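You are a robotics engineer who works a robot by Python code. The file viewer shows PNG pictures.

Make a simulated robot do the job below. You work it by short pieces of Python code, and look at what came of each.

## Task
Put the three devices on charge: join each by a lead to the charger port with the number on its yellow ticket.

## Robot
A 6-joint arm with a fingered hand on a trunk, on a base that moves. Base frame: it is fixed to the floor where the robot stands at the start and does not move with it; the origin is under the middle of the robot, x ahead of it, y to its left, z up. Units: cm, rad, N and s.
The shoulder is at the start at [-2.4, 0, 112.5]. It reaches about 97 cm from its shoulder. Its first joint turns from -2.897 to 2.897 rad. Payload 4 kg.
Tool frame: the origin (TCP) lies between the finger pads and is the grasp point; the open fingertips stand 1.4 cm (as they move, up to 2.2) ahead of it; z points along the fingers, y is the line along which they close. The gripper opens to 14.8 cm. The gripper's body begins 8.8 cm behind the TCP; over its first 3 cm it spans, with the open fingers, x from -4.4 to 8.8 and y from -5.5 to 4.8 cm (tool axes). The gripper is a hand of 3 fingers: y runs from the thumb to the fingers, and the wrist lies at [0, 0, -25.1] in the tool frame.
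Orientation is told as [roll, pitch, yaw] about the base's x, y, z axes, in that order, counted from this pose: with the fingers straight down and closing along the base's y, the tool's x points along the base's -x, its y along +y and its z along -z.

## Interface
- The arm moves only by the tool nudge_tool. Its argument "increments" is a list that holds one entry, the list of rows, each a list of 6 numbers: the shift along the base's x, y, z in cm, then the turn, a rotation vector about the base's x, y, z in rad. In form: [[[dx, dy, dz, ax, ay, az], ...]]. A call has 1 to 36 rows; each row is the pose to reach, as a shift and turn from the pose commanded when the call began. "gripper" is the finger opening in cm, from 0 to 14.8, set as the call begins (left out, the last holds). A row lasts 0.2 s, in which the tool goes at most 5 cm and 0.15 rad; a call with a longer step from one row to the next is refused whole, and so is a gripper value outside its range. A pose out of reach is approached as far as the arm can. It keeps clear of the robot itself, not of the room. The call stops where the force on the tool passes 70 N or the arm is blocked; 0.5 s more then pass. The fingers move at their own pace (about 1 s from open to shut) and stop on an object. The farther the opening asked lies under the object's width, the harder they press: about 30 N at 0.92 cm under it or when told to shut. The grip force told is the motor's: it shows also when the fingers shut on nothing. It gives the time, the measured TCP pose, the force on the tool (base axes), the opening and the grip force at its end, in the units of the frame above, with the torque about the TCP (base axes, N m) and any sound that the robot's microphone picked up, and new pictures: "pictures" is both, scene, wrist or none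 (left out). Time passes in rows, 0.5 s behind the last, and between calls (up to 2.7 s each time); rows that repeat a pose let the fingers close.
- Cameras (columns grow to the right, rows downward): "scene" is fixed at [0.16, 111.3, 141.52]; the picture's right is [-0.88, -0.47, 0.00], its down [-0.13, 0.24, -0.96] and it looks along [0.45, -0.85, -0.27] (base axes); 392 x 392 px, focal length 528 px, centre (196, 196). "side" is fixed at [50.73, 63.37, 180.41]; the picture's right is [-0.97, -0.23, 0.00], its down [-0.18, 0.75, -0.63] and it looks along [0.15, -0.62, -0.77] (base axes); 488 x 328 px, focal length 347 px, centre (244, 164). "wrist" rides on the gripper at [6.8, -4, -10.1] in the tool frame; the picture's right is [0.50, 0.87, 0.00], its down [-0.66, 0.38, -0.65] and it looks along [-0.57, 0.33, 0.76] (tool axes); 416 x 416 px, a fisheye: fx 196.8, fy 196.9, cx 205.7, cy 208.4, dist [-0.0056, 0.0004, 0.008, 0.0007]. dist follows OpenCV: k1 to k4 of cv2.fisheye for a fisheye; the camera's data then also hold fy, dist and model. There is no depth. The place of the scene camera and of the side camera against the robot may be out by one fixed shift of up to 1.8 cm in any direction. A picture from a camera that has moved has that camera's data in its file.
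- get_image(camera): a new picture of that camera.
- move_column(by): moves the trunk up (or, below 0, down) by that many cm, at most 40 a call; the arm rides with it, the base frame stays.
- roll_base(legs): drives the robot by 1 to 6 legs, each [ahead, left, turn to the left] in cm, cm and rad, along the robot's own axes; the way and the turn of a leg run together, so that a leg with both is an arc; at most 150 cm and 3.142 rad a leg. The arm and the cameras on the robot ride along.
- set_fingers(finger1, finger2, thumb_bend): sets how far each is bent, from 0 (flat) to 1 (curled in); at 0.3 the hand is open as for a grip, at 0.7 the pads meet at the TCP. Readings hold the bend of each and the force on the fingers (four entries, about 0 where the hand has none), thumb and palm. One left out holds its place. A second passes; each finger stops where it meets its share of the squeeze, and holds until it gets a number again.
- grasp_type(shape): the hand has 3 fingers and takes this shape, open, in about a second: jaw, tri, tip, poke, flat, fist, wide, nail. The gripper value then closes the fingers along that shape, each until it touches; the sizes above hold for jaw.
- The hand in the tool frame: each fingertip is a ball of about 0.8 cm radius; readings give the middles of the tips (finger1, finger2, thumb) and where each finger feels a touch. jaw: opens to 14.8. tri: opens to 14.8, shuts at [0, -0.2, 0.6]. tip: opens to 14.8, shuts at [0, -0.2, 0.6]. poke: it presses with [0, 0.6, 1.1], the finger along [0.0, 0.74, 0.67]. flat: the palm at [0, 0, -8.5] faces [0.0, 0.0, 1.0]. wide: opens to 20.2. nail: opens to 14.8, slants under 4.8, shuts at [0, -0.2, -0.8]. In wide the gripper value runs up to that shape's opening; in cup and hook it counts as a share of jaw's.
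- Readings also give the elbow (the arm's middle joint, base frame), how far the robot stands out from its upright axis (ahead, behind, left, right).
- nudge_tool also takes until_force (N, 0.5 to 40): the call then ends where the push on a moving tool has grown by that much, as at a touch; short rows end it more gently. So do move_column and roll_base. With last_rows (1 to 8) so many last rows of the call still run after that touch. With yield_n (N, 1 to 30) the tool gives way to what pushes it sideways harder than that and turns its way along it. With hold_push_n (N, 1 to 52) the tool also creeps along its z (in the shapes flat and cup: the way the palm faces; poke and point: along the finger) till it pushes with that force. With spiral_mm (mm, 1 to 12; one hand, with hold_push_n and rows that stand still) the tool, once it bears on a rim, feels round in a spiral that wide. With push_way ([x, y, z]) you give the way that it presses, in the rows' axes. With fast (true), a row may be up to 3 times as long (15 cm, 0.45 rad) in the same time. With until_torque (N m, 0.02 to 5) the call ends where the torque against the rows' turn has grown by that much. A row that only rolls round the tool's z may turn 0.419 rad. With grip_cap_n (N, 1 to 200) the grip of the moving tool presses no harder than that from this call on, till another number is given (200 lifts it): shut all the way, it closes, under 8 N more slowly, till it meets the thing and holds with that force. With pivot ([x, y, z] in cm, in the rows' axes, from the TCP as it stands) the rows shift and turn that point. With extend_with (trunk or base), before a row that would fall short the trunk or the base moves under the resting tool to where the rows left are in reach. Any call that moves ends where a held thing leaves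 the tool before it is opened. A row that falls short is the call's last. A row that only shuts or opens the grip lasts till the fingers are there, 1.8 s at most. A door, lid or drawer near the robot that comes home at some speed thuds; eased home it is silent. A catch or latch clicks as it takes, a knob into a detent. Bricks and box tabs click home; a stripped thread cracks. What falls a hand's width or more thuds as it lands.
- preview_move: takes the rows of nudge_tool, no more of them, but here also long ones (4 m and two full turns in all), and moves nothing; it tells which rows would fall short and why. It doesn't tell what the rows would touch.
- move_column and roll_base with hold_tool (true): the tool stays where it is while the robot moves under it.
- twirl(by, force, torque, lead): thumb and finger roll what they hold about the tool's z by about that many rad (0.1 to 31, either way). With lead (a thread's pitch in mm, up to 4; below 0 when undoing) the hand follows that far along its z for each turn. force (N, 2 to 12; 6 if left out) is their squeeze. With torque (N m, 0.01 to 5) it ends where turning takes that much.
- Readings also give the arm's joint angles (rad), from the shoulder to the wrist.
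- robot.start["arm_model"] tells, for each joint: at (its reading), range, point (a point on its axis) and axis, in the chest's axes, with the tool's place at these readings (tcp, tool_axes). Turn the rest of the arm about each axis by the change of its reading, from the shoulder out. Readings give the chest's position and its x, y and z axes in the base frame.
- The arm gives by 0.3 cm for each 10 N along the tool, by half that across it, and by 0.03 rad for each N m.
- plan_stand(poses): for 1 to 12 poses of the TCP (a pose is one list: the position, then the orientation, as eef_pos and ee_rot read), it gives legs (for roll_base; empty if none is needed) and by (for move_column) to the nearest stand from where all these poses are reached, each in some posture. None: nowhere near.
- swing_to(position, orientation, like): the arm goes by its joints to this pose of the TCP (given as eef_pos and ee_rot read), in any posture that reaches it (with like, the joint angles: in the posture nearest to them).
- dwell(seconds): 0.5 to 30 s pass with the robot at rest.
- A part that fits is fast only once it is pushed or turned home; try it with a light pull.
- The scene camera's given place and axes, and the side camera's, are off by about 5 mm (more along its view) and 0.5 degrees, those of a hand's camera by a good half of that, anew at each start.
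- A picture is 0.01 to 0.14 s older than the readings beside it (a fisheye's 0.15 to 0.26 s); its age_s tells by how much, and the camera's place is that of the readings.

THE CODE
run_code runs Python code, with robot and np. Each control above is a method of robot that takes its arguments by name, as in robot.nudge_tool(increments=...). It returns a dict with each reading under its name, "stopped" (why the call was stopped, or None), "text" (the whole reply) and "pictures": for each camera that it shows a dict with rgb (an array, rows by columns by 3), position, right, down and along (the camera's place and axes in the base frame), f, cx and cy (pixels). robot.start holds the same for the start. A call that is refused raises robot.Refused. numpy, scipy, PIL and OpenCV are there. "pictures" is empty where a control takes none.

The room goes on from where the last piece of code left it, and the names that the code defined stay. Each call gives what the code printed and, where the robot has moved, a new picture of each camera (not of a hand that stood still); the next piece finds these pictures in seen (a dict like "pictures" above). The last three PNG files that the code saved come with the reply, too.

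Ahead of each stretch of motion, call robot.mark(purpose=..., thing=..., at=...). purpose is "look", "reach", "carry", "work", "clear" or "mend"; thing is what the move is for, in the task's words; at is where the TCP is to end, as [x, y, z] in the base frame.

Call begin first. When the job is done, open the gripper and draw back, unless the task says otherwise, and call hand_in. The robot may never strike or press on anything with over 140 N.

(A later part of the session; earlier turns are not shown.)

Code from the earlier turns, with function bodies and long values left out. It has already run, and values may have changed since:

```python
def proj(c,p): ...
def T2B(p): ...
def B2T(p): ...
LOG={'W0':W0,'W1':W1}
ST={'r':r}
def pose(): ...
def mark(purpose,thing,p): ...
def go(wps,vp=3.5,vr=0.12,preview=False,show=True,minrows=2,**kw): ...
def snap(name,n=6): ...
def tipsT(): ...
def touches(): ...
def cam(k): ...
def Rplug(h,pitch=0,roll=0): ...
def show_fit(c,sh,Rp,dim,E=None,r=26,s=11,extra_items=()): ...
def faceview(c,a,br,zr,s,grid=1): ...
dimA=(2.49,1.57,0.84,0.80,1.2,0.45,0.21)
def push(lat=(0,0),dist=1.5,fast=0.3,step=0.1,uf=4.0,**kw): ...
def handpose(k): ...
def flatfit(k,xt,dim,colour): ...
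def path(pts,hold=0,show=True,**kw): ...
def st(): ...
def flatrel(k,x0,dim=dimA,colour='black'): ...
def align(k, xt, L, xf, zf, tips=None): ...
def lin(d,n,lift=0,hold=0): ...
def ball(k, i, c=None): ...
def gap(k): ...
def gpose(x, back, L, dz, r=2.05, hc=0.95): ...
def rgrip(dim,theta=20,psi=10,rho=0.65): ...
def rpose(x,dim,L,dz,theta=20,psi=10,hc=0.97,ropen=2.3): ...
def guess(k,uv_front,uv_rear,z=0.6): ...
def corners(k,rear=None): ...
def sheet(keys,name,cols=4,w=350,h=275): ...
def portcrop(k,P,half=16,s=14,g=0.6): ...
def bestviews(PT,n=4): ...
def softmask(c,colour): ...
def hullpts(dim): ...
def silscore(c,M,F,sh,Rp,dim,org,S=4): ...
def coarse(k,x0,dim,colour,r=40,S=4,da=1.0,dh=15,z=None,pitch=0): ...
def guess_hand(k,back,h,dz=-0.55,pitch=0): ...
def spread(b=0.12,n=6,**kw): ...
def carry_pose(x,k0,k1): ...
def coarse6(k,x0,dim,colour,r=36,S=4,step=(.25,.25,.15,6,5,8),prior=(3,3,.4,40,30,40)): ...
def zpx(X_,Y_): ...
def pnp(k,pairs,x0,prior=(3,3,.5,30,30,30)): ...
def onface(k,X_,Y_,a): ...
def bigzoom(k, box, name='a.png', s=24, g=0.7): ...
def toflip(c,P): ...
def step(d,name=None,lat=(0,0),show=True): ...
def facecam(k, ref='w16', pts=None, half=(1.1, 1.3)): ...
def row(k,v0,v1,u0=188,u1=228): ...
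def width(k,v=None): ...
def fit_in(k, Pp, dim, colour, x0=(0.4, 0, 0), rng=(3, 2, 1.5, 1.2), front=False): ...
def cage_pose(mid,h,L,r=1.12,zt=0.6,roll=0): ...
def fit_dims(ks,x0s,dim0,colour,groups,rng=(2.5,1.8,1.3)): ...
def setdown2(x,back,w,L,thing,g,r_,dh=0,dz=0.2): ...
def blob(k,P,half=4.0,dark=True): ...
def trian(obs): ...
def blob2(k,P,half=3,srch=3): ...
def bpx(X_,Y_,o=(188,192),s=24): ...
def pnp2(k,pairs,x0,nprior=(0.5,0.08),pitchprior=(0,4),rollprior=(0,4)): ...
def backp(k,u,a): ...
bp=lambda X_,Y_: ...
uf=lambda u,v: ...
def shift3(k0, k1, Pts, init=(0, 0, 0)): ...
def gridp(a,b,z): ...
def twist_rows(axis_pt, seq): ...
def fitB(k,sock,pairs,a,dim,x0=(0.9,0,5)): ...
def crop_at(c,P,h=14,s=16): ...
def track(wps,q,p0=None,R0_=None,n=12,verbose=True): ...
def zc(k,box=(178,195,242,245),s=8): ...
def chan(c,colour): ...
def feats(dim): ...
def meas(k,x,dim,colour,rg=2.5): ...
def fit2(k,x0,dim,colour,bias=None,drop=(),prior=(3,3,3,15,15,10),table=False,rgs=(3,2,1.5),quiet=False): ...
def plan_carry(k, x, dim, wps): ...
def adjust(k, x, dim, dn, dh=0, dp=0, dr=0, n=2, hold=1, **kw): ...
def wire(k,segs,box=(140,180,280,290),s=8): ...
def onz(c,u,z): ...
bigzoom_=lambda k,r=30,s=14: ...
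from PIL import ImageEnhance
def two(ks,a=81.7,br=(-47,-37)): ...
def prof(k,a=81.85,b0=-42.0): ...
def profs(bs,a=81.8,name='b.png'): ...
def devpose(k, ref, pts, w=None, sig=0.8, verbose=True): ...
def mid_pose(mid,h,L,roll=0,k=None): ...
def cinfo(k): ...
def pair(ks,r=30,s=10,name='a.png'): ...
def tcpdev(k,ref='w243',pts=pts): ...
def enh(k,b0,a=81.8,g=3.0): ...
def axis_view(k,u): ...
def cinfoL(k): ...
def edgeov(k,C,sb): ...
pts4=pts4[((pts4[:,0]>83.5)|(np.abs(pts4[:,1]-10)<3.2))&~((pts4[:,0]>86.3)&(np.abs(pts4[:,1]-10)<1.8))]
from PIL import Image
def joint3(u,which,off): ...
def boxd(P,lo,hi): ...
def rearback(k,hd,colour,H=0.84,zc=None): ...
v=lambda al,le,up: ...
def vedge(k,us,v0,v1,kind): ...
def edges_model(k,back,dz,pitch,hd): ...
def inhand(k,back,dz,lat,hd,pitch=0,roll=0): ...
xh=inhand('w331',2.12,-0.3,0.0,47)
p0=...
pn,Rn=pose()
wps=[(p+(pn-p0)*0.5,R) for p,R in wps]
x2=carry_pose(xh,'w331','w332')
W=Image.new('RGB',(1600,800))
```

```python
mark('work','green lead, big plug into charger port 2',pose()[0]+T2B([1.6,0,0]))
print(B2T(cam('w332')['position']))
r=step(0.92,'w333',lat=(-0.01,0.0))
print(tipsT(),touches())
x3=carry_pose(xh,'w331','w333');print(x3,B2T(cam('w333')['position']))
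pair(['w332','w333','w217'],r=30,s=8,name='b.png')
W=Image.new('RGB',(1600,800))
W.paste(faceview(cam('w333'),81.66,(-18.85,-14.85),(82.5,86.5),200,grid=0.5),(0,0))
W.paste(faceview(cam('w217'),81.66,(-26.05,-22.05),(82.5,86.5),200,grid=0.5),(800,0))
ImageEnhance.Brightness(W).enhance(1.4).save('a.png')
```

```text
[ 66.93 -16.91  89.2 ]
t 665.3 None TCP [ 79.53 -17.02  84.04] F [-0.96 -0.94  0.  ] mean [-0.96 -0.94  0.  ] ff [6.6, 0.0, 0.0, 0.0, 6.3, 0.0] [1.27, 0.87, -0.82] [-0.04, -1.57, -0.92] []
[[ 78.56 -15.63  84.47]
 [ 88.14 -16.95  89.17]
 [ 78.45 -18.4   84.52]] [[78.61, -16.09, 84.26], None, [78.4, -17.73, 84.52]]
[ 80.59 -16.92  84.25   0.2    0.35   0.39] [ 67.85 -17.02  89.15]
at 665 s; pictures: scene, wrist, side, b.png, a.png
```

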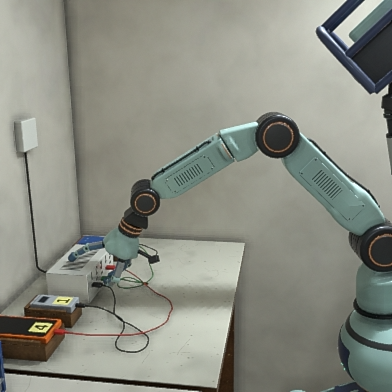

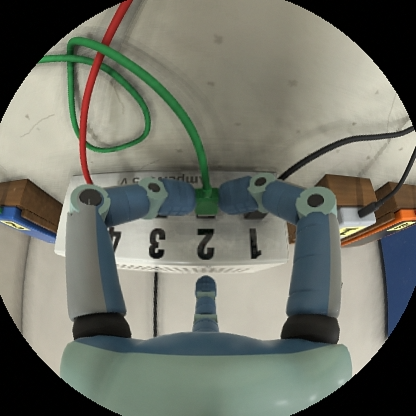

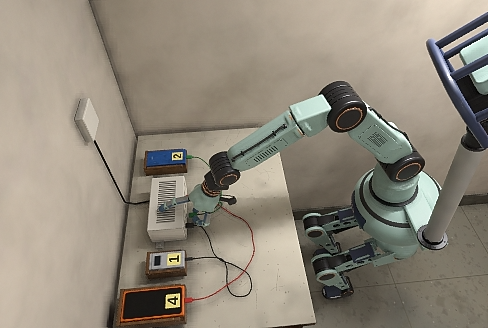

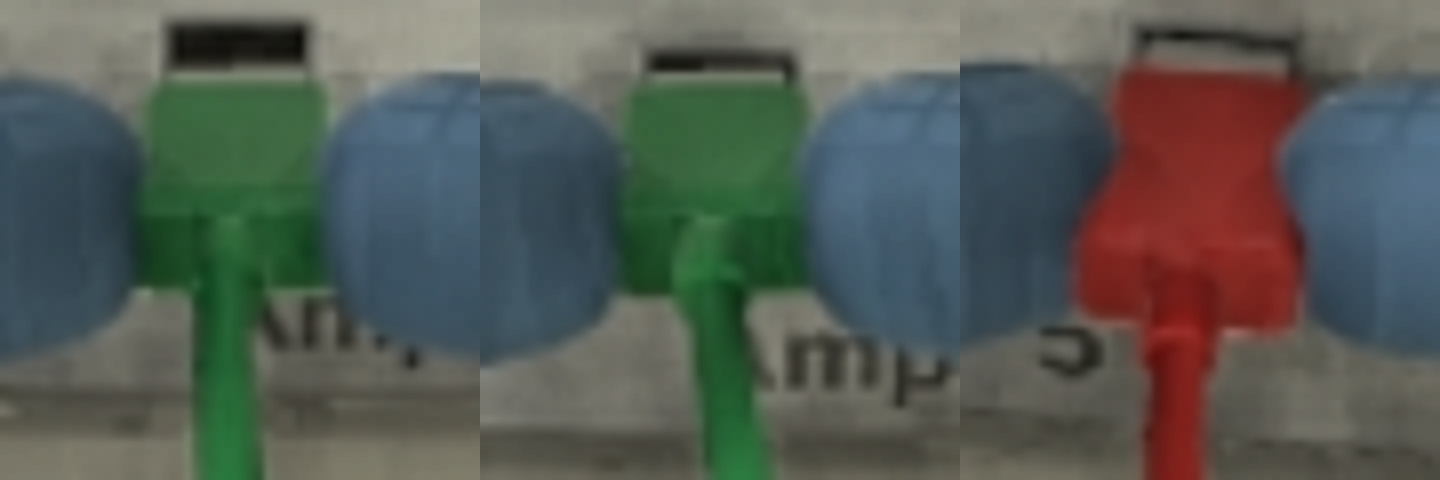

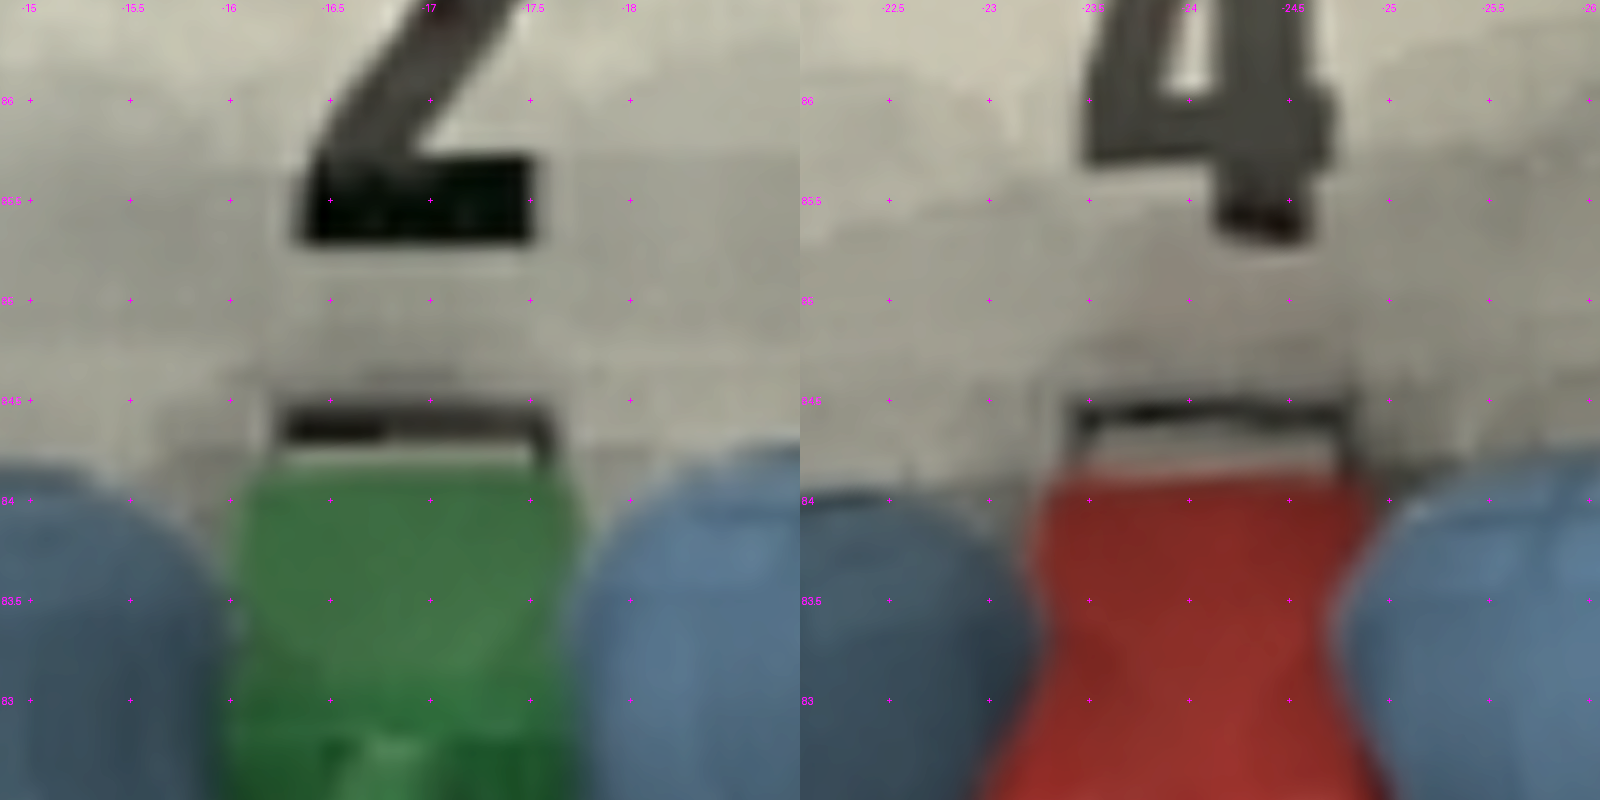

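```python
r=push(lat=(-0.03,0.03),dist=0.95,fast=0.2,step=0.1,uf=4.0)
snap('w334',8)
x4=carry_pose(xh,'w331','w334');print(x4,B2T(cam('w334')['position']))
pair(['w333','w334','w218'],r=30,s=8,name='b.png')
W=Image.new('RGB',(1600,800))
W.paste(faceview(cam('w334'),81.66,(-18.85,-14.85),(82.5,86.5),200,grid=0.5),(0,0))
W.paste(faceview(cam('w218'),81.66,(-26.05,-22.05),(82.5,86.5),200,grid=0.5),(800,0))
ImageEnhance.Brightness(W).enhance(1.4).save('a.png')
Image.fromarray(LOG['w334']['rgb'][150:250,180:330]).resize((1200,800),Image.BICUBIC).rotate(180).save('c.png')
```

```text
t 667.4 stop stopped in row 8: the force on the tool changed by as much as was asked; the commanded pose now lies on the row's line, as far along as the tool got TCP_T [ 80.05 -16.95  84.17] rot [0.252, -0.405, -0.241] F_T [-2.98 -0.66 -0.2 ] tq [0.03, 0.04, 0.03]
   bend [0.71, 0.15, 0.56] ff [6.6, 0.0, 0.1, 0.1, 6.3, 0.0] tips [[1.43, 0.85, -0.8], [-8.63, 5.05, -0.66], [-0.01, -1.65, -0.9]] gf 6.4 q [-0.155, 0.464, 0.0, 1.438, -0.178, 0.559, -0.784]
    {'touch': [[1.07, 0.29, -0.54], None, [0.33, -1.08, -0.93]], "joints allow a turn about the tool's z of": [3.665, -2.094], 'stopped in row 8': "the force on the tool changed by as much as was asked; the commanded pose now lies on the row's line, as far along as the tool got"}
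[[ 78.96 -15.5   84.51]
 [ 88.65 -16.87  89.32]
 [ 78.92 -18.38  84.6 ]] [[79.11, -16.16, 84.3], None, [78.9, -17.72, 84.62]]
[ 81.05 -16.81  84.37   0.36   0.4    0.51] [ 68.3  -16.95  89.26]
at 667 s; pictures: scene, wrist, side, b.png, a.png, c.png
```

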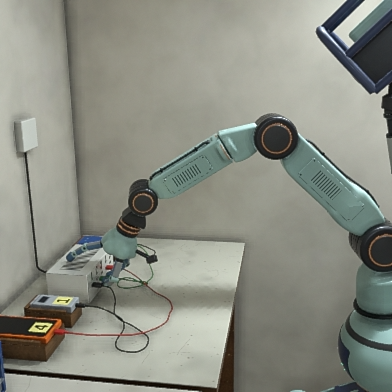

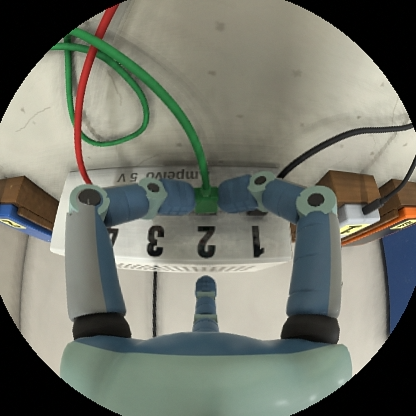

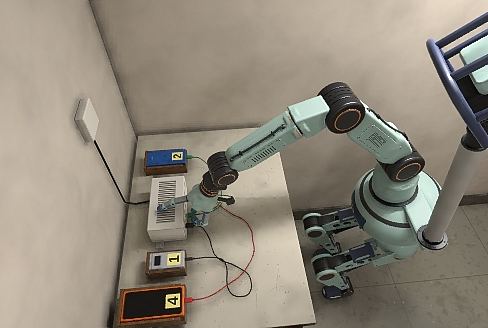

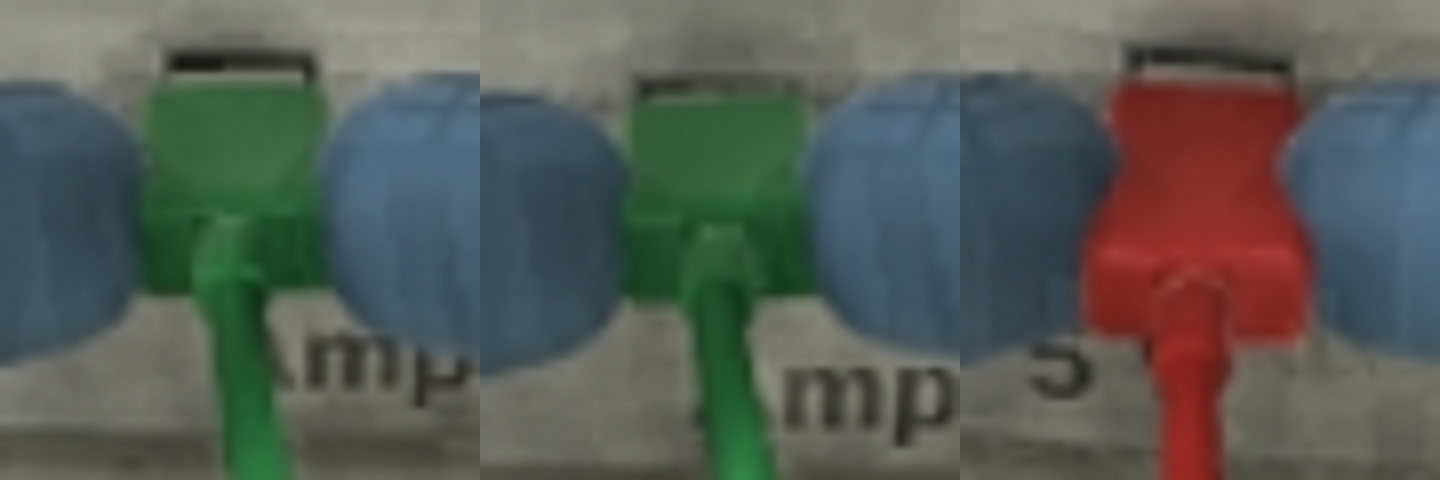

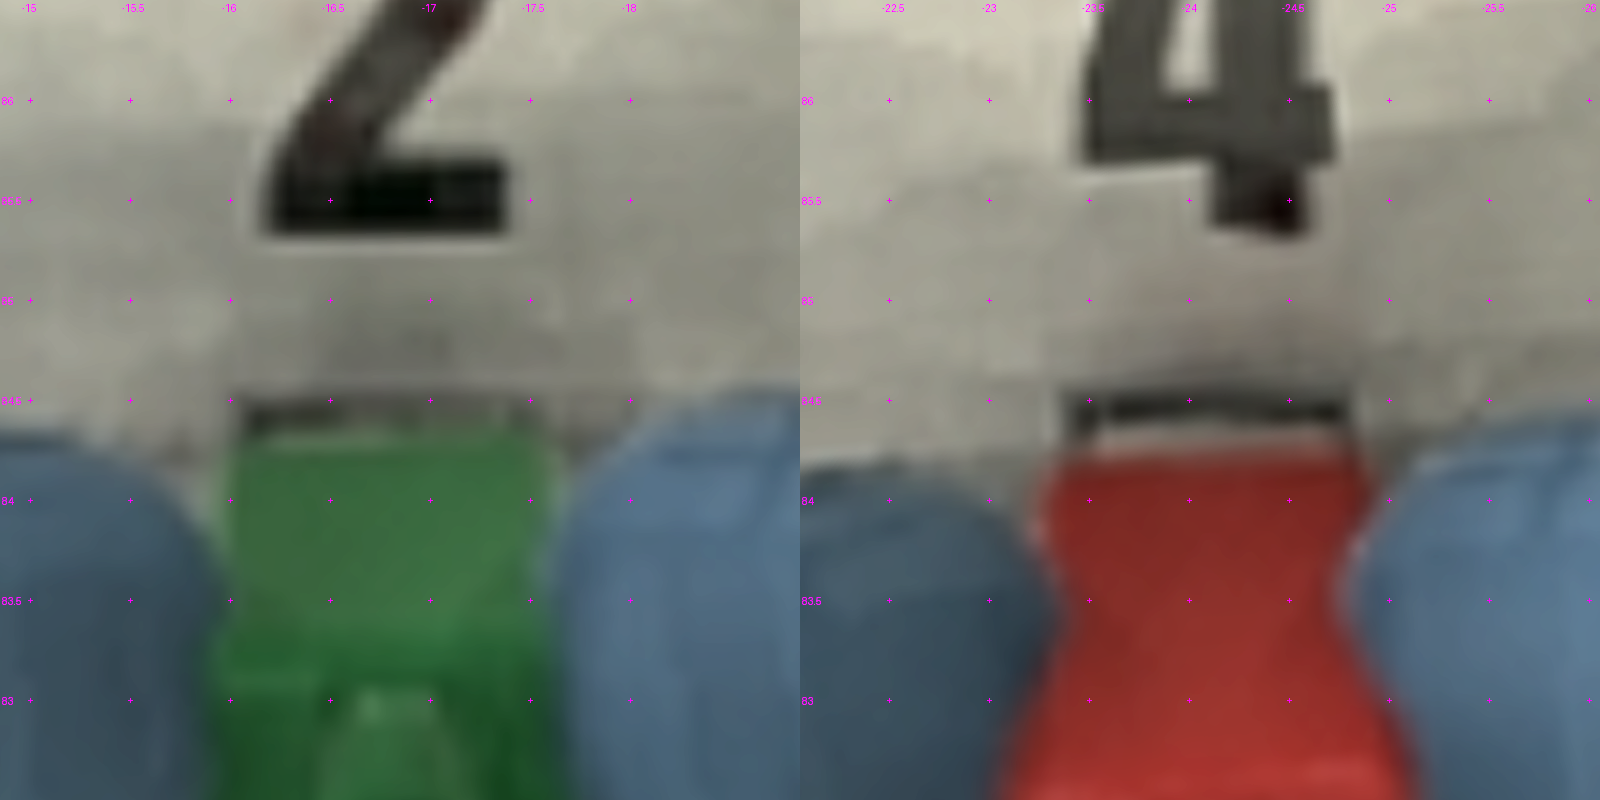

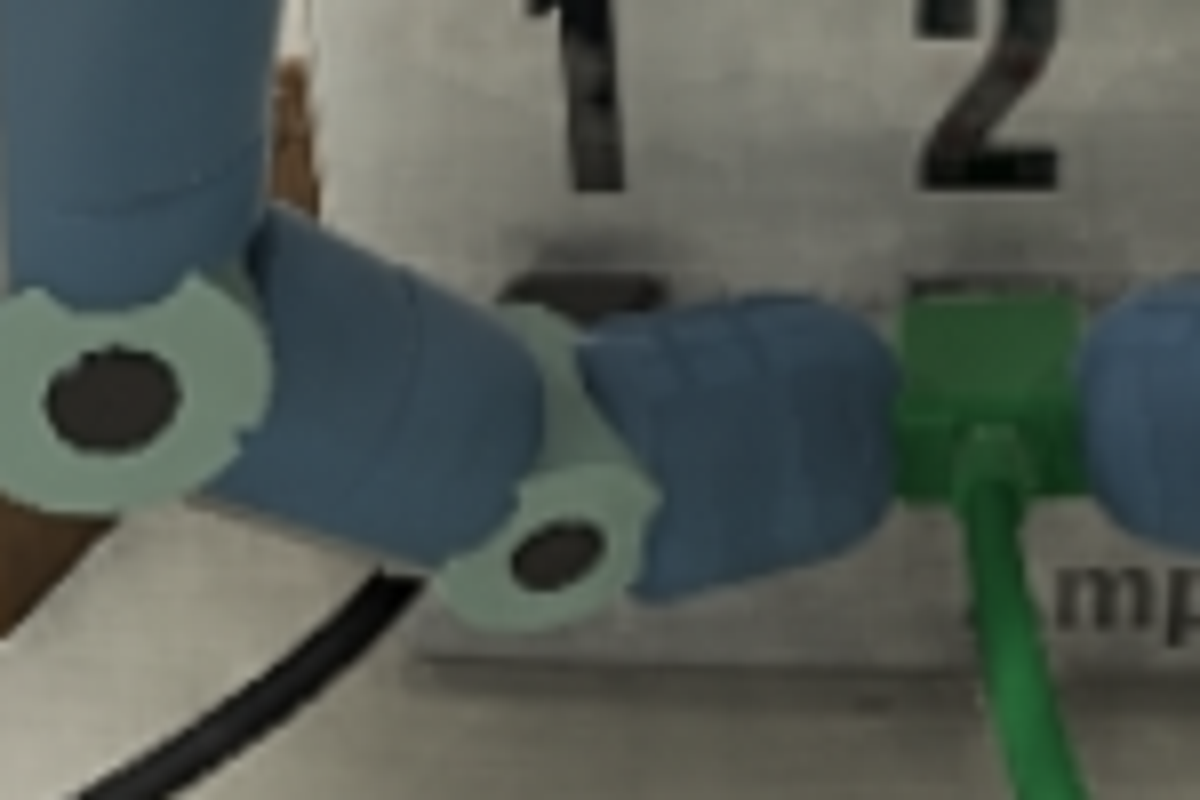

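```python
print(np.array(pts4).shape)
W=Image.new('RGB',(1600,1000))
for i,k in enumerate(['w333','w334']):
    W.paste(faceview(cam(k),81.66,(-30.5,-10.5),(79,88.5),50,grid=1).resize((1000,475)),(0,490*i))
for i,(k,b0) in enumerate([('w219',-24.05),('w221',-24.05),('w222',-24.05)]):
    W.paste(ImageEnhance.Brightness(faceview(cam(k),81.66,(b0-1.2,b0+1.2),(83.5,84.9),230,grid=0.5)).enhance(1.5),(1030,330*i))
W.save('a.png')
for k in ['w218','w219','w221','w222']:print(k,B2T(cam(k)['position']))
```

```text
(2956, 3)
w218 [ 69.37 -24.89  89.59]
w219 [ 69.58 -24.96  89.66]
w221 [ 70.07 -24.35  89.8 ]
w222 [ 70.37 -24.32  89.86]
at 667 s; pictures: a.png
```

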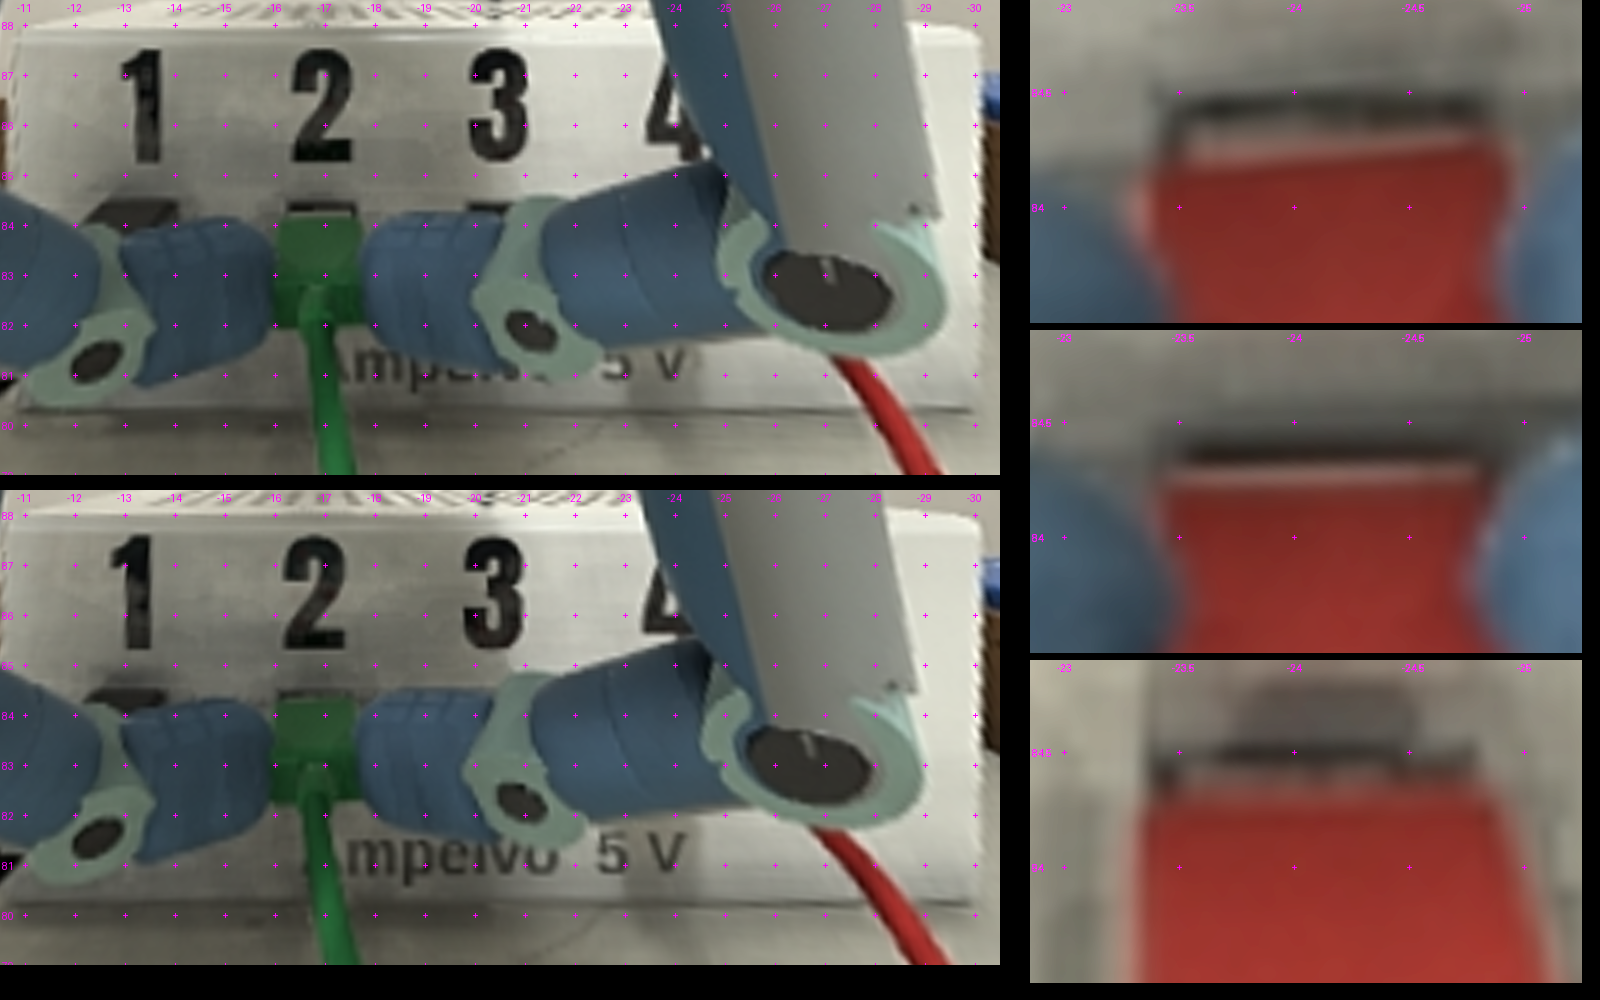

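```python
def grid(b0,b1,z0,z1,s=0.07):
    B,Z=np.meshgrid(np.arange(b0,b1,s),np.arange(z0,z1,s));return np.stack([np.full(B.size,81.66),B.ravel(),Z.ravel()],1)
ptsF=np.vstack([grid(-14,-12.6,85.0,87.7),grid(-17.9,-15.9,85.0,87.7),grid(-21.3,-19.6,85.1,87.7),grid(-24.3,-22.8,80.7,81.2),grid(-16,-14,80.0,80.6),grid(-26,-19,80.0,80.5)])
for k in ['w332','w333','w334']:tcpdev(k,'w333',ptsF)
for k in ['w332','w333','w334']:
    print(k,'bottom',vedge(k,[197,199,213,215],184,193,'rb'),'shoulder',vedge(k,[198,200,203,206,209,212,214],209,217,'chr'))
profs({'w332':-16.8,'w333':-16.9,'w334':-16.77,'w221':-24.15,'w222':-24.1},81.66,'b.png')
```

```text
w332 [ 0.26 -0.1   0.05] [-0.32  0.53 -0.08] tcp vs device [ 78.78 -16.96  84.05] told [ 78.57 -16.84  84.12] 0.46
w333 [0. 0. 0.] [0. 0. 0.] tcp vs device [ 79.49 -16.93  84.08] told [ 79.49 -16.93  84.08] 0.0
w334 [ 0.18 -0.17 -0.01] [-0.24  0.24  0.12] tcp vs device [ 80.11 -16.98  84.13] told [ 79.96 -16.82  84.2 ] 0.45
w332 bottom [(197, np.float64(188.88)), (199, np.float64(188.57)), (213, np.float64(188.13)), (215, np.float64(188.28))] shoulder [(198, np.float64(214.31)), (200, np.float64(214.37)), (203, np.float64(214.26)), (206, np.float64(214.26)), (209, np.float64(214.29)), (212, np.float64(214.32)), (214, np.float64(214.29))]
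w333 bottom [(197, np.float64(188.1)), (199, np.float64(188.01)), (213, np.float64(187.33)), (215, np.float64(187.3))] shoulder [(198, np.float64(214.1)), (200, np.float64(214.16)), (203, np.float64(214.18)), (206, np.float64(214.12)), (209, np.float64(214.18)), (212, np.float64(214.15)), (214, np.float64(213.94))]
w334 bottom [(197, np.float64(187.23)), (199, np.float64(187.07)), (213, np.float64(186.41)), (215, np.float64(186.37))] shoulder [(198, np.float64(212.79)), (200, np.float64(212.73)), (203, np.float64(212.47)), (206, np.float64(212.46)), (209, np.float64(212.17)), (212, np.float64(212.11)), (214, np.float64(211.97))]
at 667 s; pictures: b.png
```

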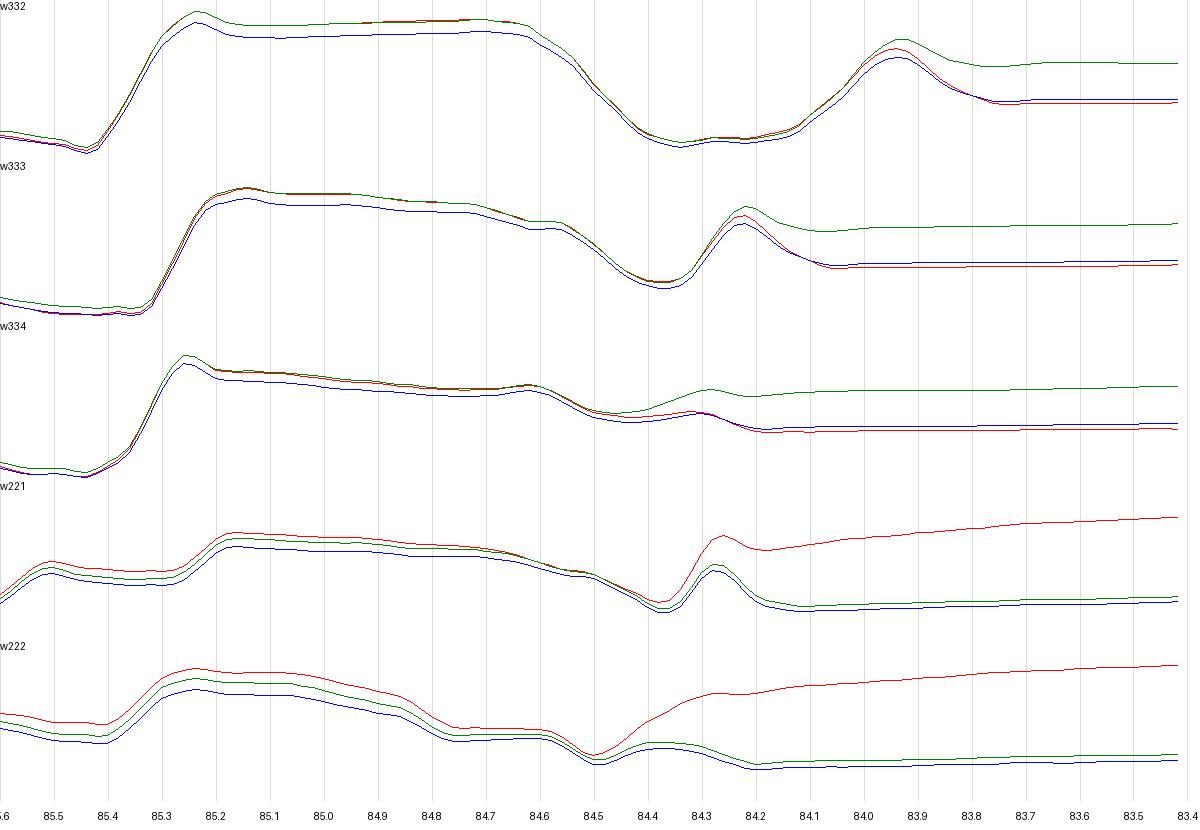

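```python
r=path([[-0.15,0,-0.03],[-0.2,0.02,-0.11]],hold=1)
print(tipsT(),touches())
snap('w335',8)
tcpdev('w335','w333',ptsF)
k='w335';print(k,'bottom',vedge(k,[197,199,213,215],184,193,'rb'),'shoulder',vedge(k,[198,200,203,206,209,212,214],209,217,'chr'))
profs({'w333':-16.9,'w334':-16.77,'w335':-16.8},81.66,'b.png')
W=Image.new('RGB',(1680,560))
for i,k in enumerate(['w333','w334','w335']):W.paste(ImageEnhance.Brightness(faceview(cam(k),81.66,(-18.25,-15.45),(83,85.8),200,grid=0.5)).enhance(1.7),(560*i,0))
W.save('a.png')
```

```text
t 668.0 stop None TCP_T [ 79.99 -16.99  84.06] rot [0.252, -0.405, -0.24] F_T [ 1.47 -1.88  1.1 ] tq [-0.01, 0.02, 0.02]
   bend [0.71, 0.15, 0.56] ff [6.7, 0.1, 0.1, 0.1, 6.3, 0.1] tips [[1.33, 0.76, -0.86], [-8.63, 5.05, -0.66], [-0.01, -1.65, -0.9]] gf 6.3 q [-0.159, 0.463, 0.0, 1.447, -0.182, 0.553, -0.777]
    {'touch': [[1.09, 0.3, -0.54], None, [0.32, -1.13, -0.91]], "joints allow a turn about the tool's z of": [3.665, -2.269]}
[[ 78.9  -15.67  84.48]
 [ 88.58 -16.91  89.21]
 [ 78.85 -18.43  84.49]] [[79.03, -16.19, 84.18], None, [78.82, -17.81, 84.48]]
w335 [ 0.29 -0.09 -0.04] [-0.19 -0.13 -0.03] tcp vs device [ 80.09 -16.92  84.07] told [ 79.79 -16.8   84.1 ] 0.41
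w335 bottom [(197, np.float64(187.45)), (199, np.float64(187.39)), (213, np.float64(187.23)), (215, np.float64(187.11))] shoulder [(198, np.float64(213.29)), (200, np.float64(213.24)), (203, np.float64(213.2)), (206, np.float64(213.06)), (209, np.float64(213.03)), (212, np.float64(213.07)), (214, np.float64(212.86))]
at 668 s; pictures: scene, wrist, side, b.png, a.png
```

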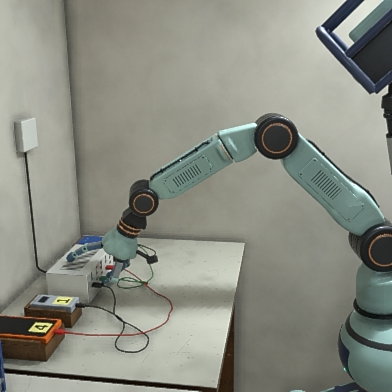

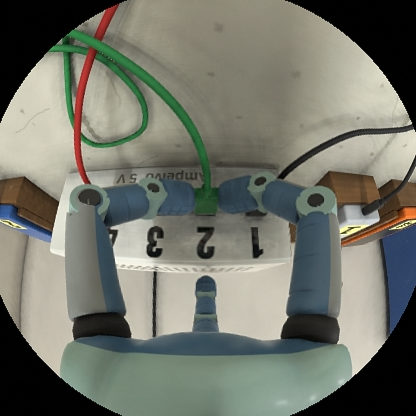

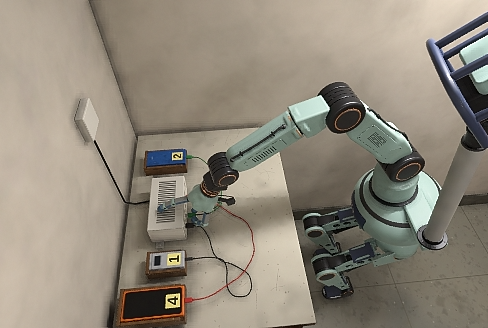

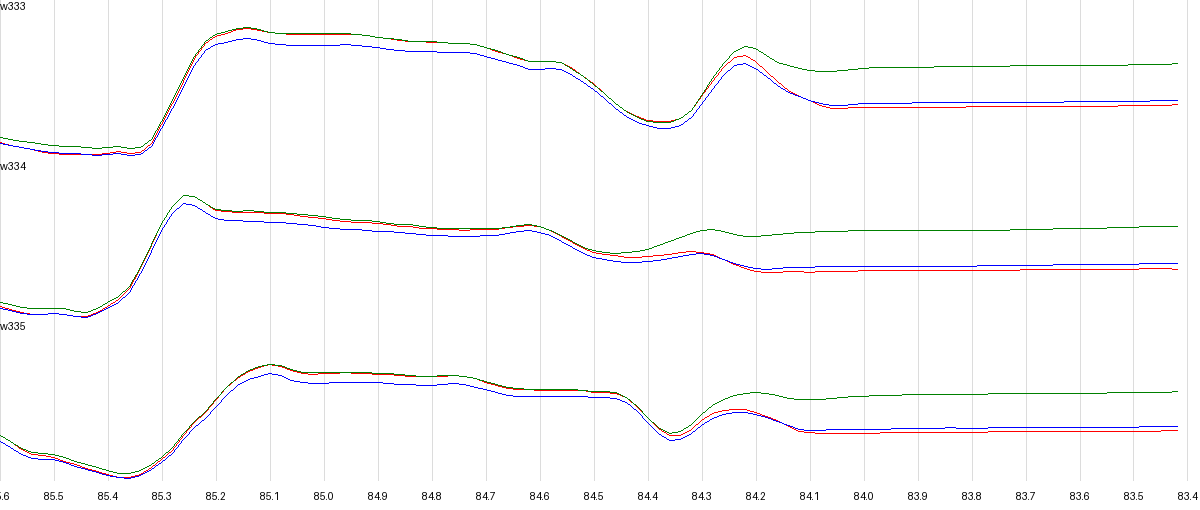

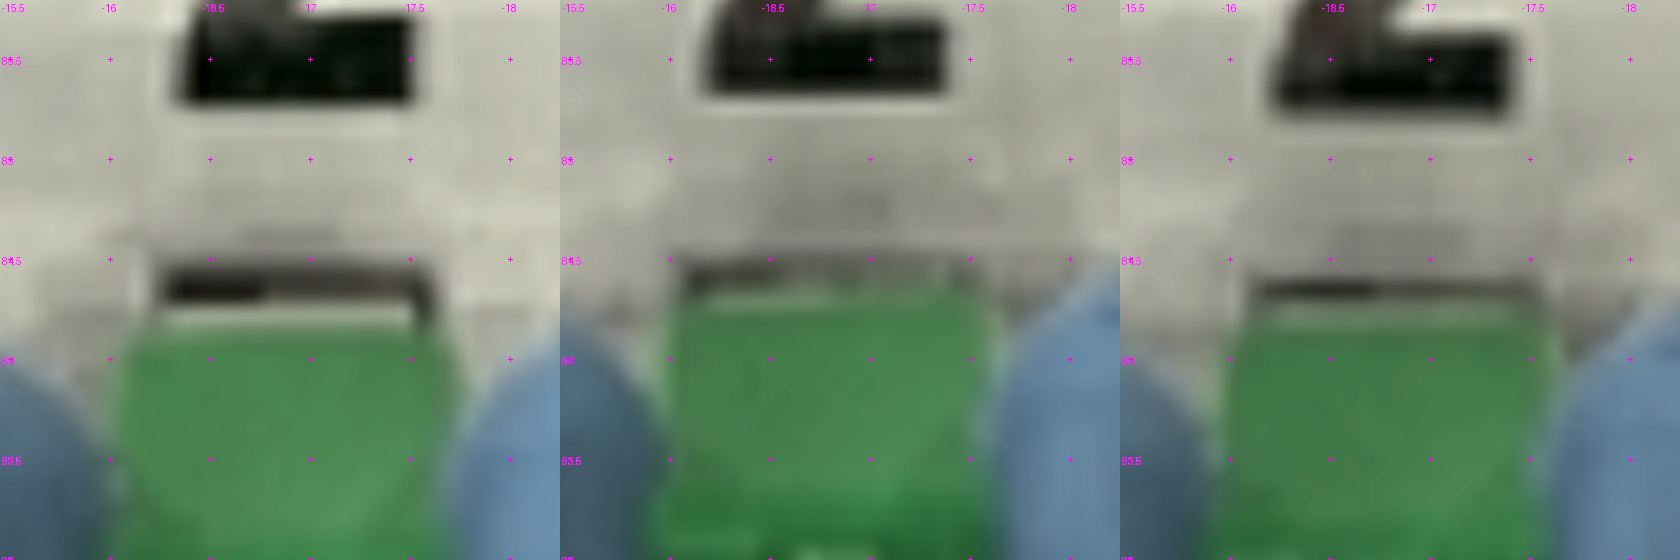

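```python
r=step(0.5,'w336',lat=(0.02,0.0))
print(tipsT(),touches())
tcpdev('w336','w333',ptsF)
k='w336';print(k,'bottom',vedge(k,[197,199,213,215],183,193,'rb'),'shoulder',vedge(k,[198,200,203,206,209,212,214],208,217,'chr'))
profs({'w334':-16.77,'w335':-16.8,'w336':-16.8},81.66,'b.png')
W=Image.new('RGB',(1680,560))
for i,k in enumerate(['w334','w335','w336']):W.paste(ImageEnhance.Brightness(faceview(cam(k),81.66,(-18.25,-15.45),(83,85.8),200,grid=0.5)).enhance(1.7),(560*i,0))
W.save('a.png')
pair(['w334','w335','w336'],r=30,s=8,name='c.png')
```

```text
t 668.7 None TCP [ 80.2  -16.89  84.11] F [-6.78 -1.26  0.4 ] mean [-6.78 -1.26  0.4 ] ff [6.5, 0.1, 0.0, 0.0, 7.0, 0.0] [1.48, 0.68, -0.81] [-0.01, -1.65, -0.9] []
[[ 78.99 -15.57  84.41]
 [ 88.81 -16.81  89.23]
 [ 79.07 -18.33  84.54]] [[79.12, -16.08, 84.29], None, [79.02, -17.66, 84.59]]
w336 [-0.01 -0.01 -0.21] [-0.09 -0.21  0.02] tcp vs device [ 80.19 -16.93  84.04] told [ 80.19 -16.91  84.22] 0.43
w336 bottom [(197, np.float64(187.12)), (199, np.float64(187.02)), (213, np.float64(186.05)), (215, np.float64(185.94))] shoulder [(198, np.float64(213.11)), (200, np.float64(213.02)), (203, np.float64(213.07)), (206, np.float64(212.98)), (209, np.float64(212.88)), (212, np.float64(212.77)), (214, np.float64(212.5))]
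at 669 s; pictures: scene, wrist, side, b.png, a.png, c.png
```

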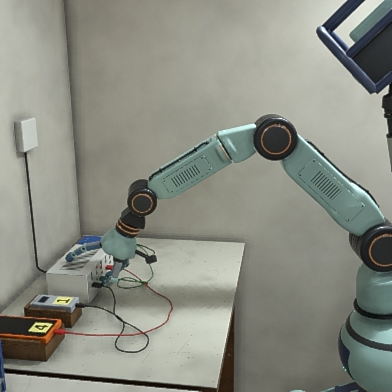

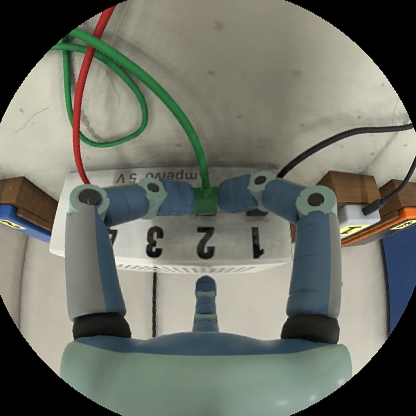

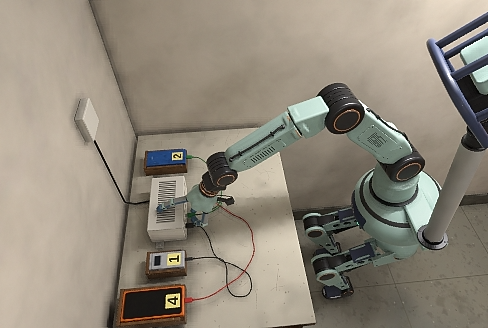

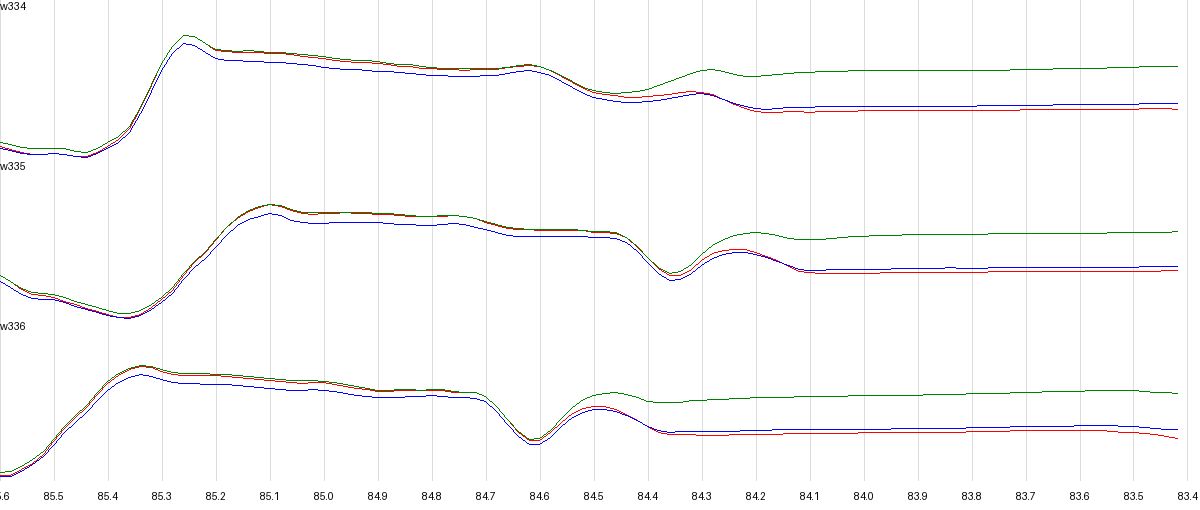

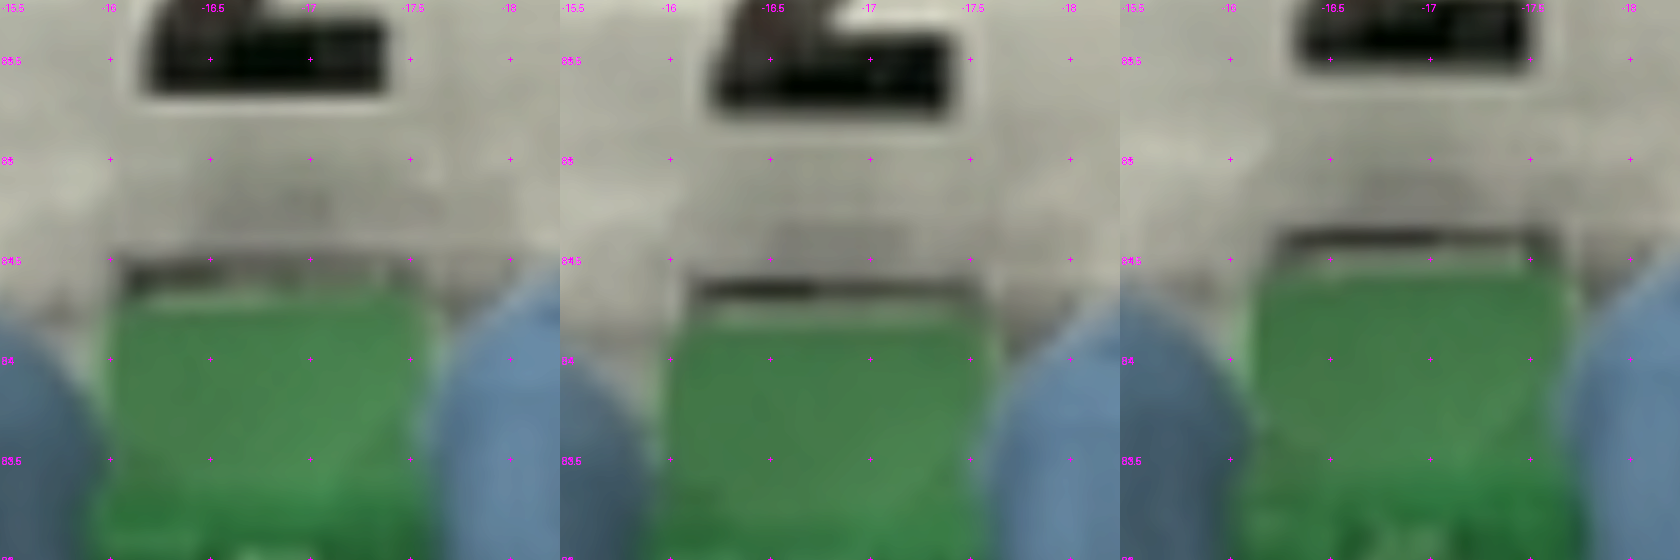

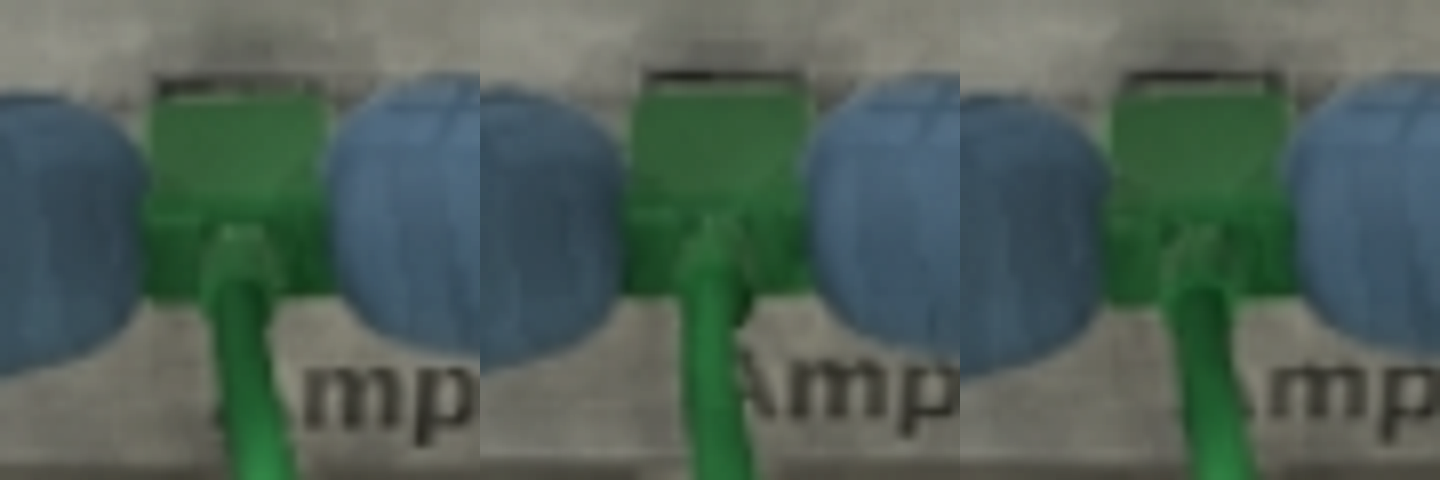

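```python
xs=carry_pose(xh,'w331','w336');xs[0]-=0.2;print(xs)
r=adjust('w336',xs,dimA,[0.22,-0.04,0.02],dr=3.0,n=3,hold=1,grip_cap_n=25)
print(tipsT(),touches(),[l for l in r['text'].split('\n') if 'hear' in l])
snap('w337',8)
tcpdev('w337','w333',ptsF)
k='w337';print(k,'bottom',vedge(k,[197,199,213,215],181,193,'rb'),'shoulder',vedge(k,[198,200,203,206,209,212,214],207,217,'chr'))
profs({'w335':-16.8,'w336':-16.8,'w337':-16.8,'w219':-24.1,'w221':-24.15},81.66,'b.png')
W=Image.new('RGB',(1680,560))
for i,k in enumerate(['w335','w336','w337']):W.paste(ImageEnhance.Brightness(faceview(cam(k),81.66,(-18.25,-15.45),(83,85.8),200,grid=0.5)).enhance(1.7),(560*i,0))
W.save('a.png')
pair(['w335','w336','w337'],r=30,s=8,name='c.png')
```

```text
[ 81.08 -16.9   84.38   0.35   0.14   0.49]
t 670.0 stop None TCP_T [ 80.36 -16.97  84.12] rot [0.295, -0.375, -0.256] F_T [-6.6  -1.64  0.5 ] tq [0.03, 0.0, 0.06]
   bend [0.71, 0.0, 0.56] ff [6.8, 0.0, 0.1, 0.1, 7.2, 0.0] tips [[1.48, 0.68, -0.81], [-9.79, 5.69, -1.4], [-0.01, -1.65, -0.9]] gf 6.8 q [-0.136, 0.471, 0.0, 1.426, -0.072, 0.555, -0.866]
    {'touch': [[1.16, 0.17, -0.78], None, [0.32, -1.12, -0.94]], "joints allow a turn about the tool's z of": [3.84, -2.094]}
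[[ 79.15 -15.66  84.48]
 [ 89.82 -17.23  90.49]
 [ 79.23 -18.43  84.48]] [[79.19, -16.26, 84.44], None, [79.19, -17.81, 84.54]] []
w337 [ 0.04 -0.1  -0.1 ] [-0.14 -0.1  -0.01] tcp vs device [ 80.43 -16.89  84.06] told [ 80.39 -16.77  84.15] 0.49
w337 bottom [(197, np.float64(184.97)), (199, np.float64(184.74)), (213, np.float64(184.15)), (215, np.float64(184.04))] shoulder [(198, np.float64(211.92)), (200, np.float64(211.78)), (203, np.float64(211.77)), (206, np.float64(211.59)), (209, np.float64(211.45)), (212, np.float64(211.28)), (214, np.float64(211.06))]
at 670 s; pictures: scene, wrist, side, b.png, a.png, c.png
```

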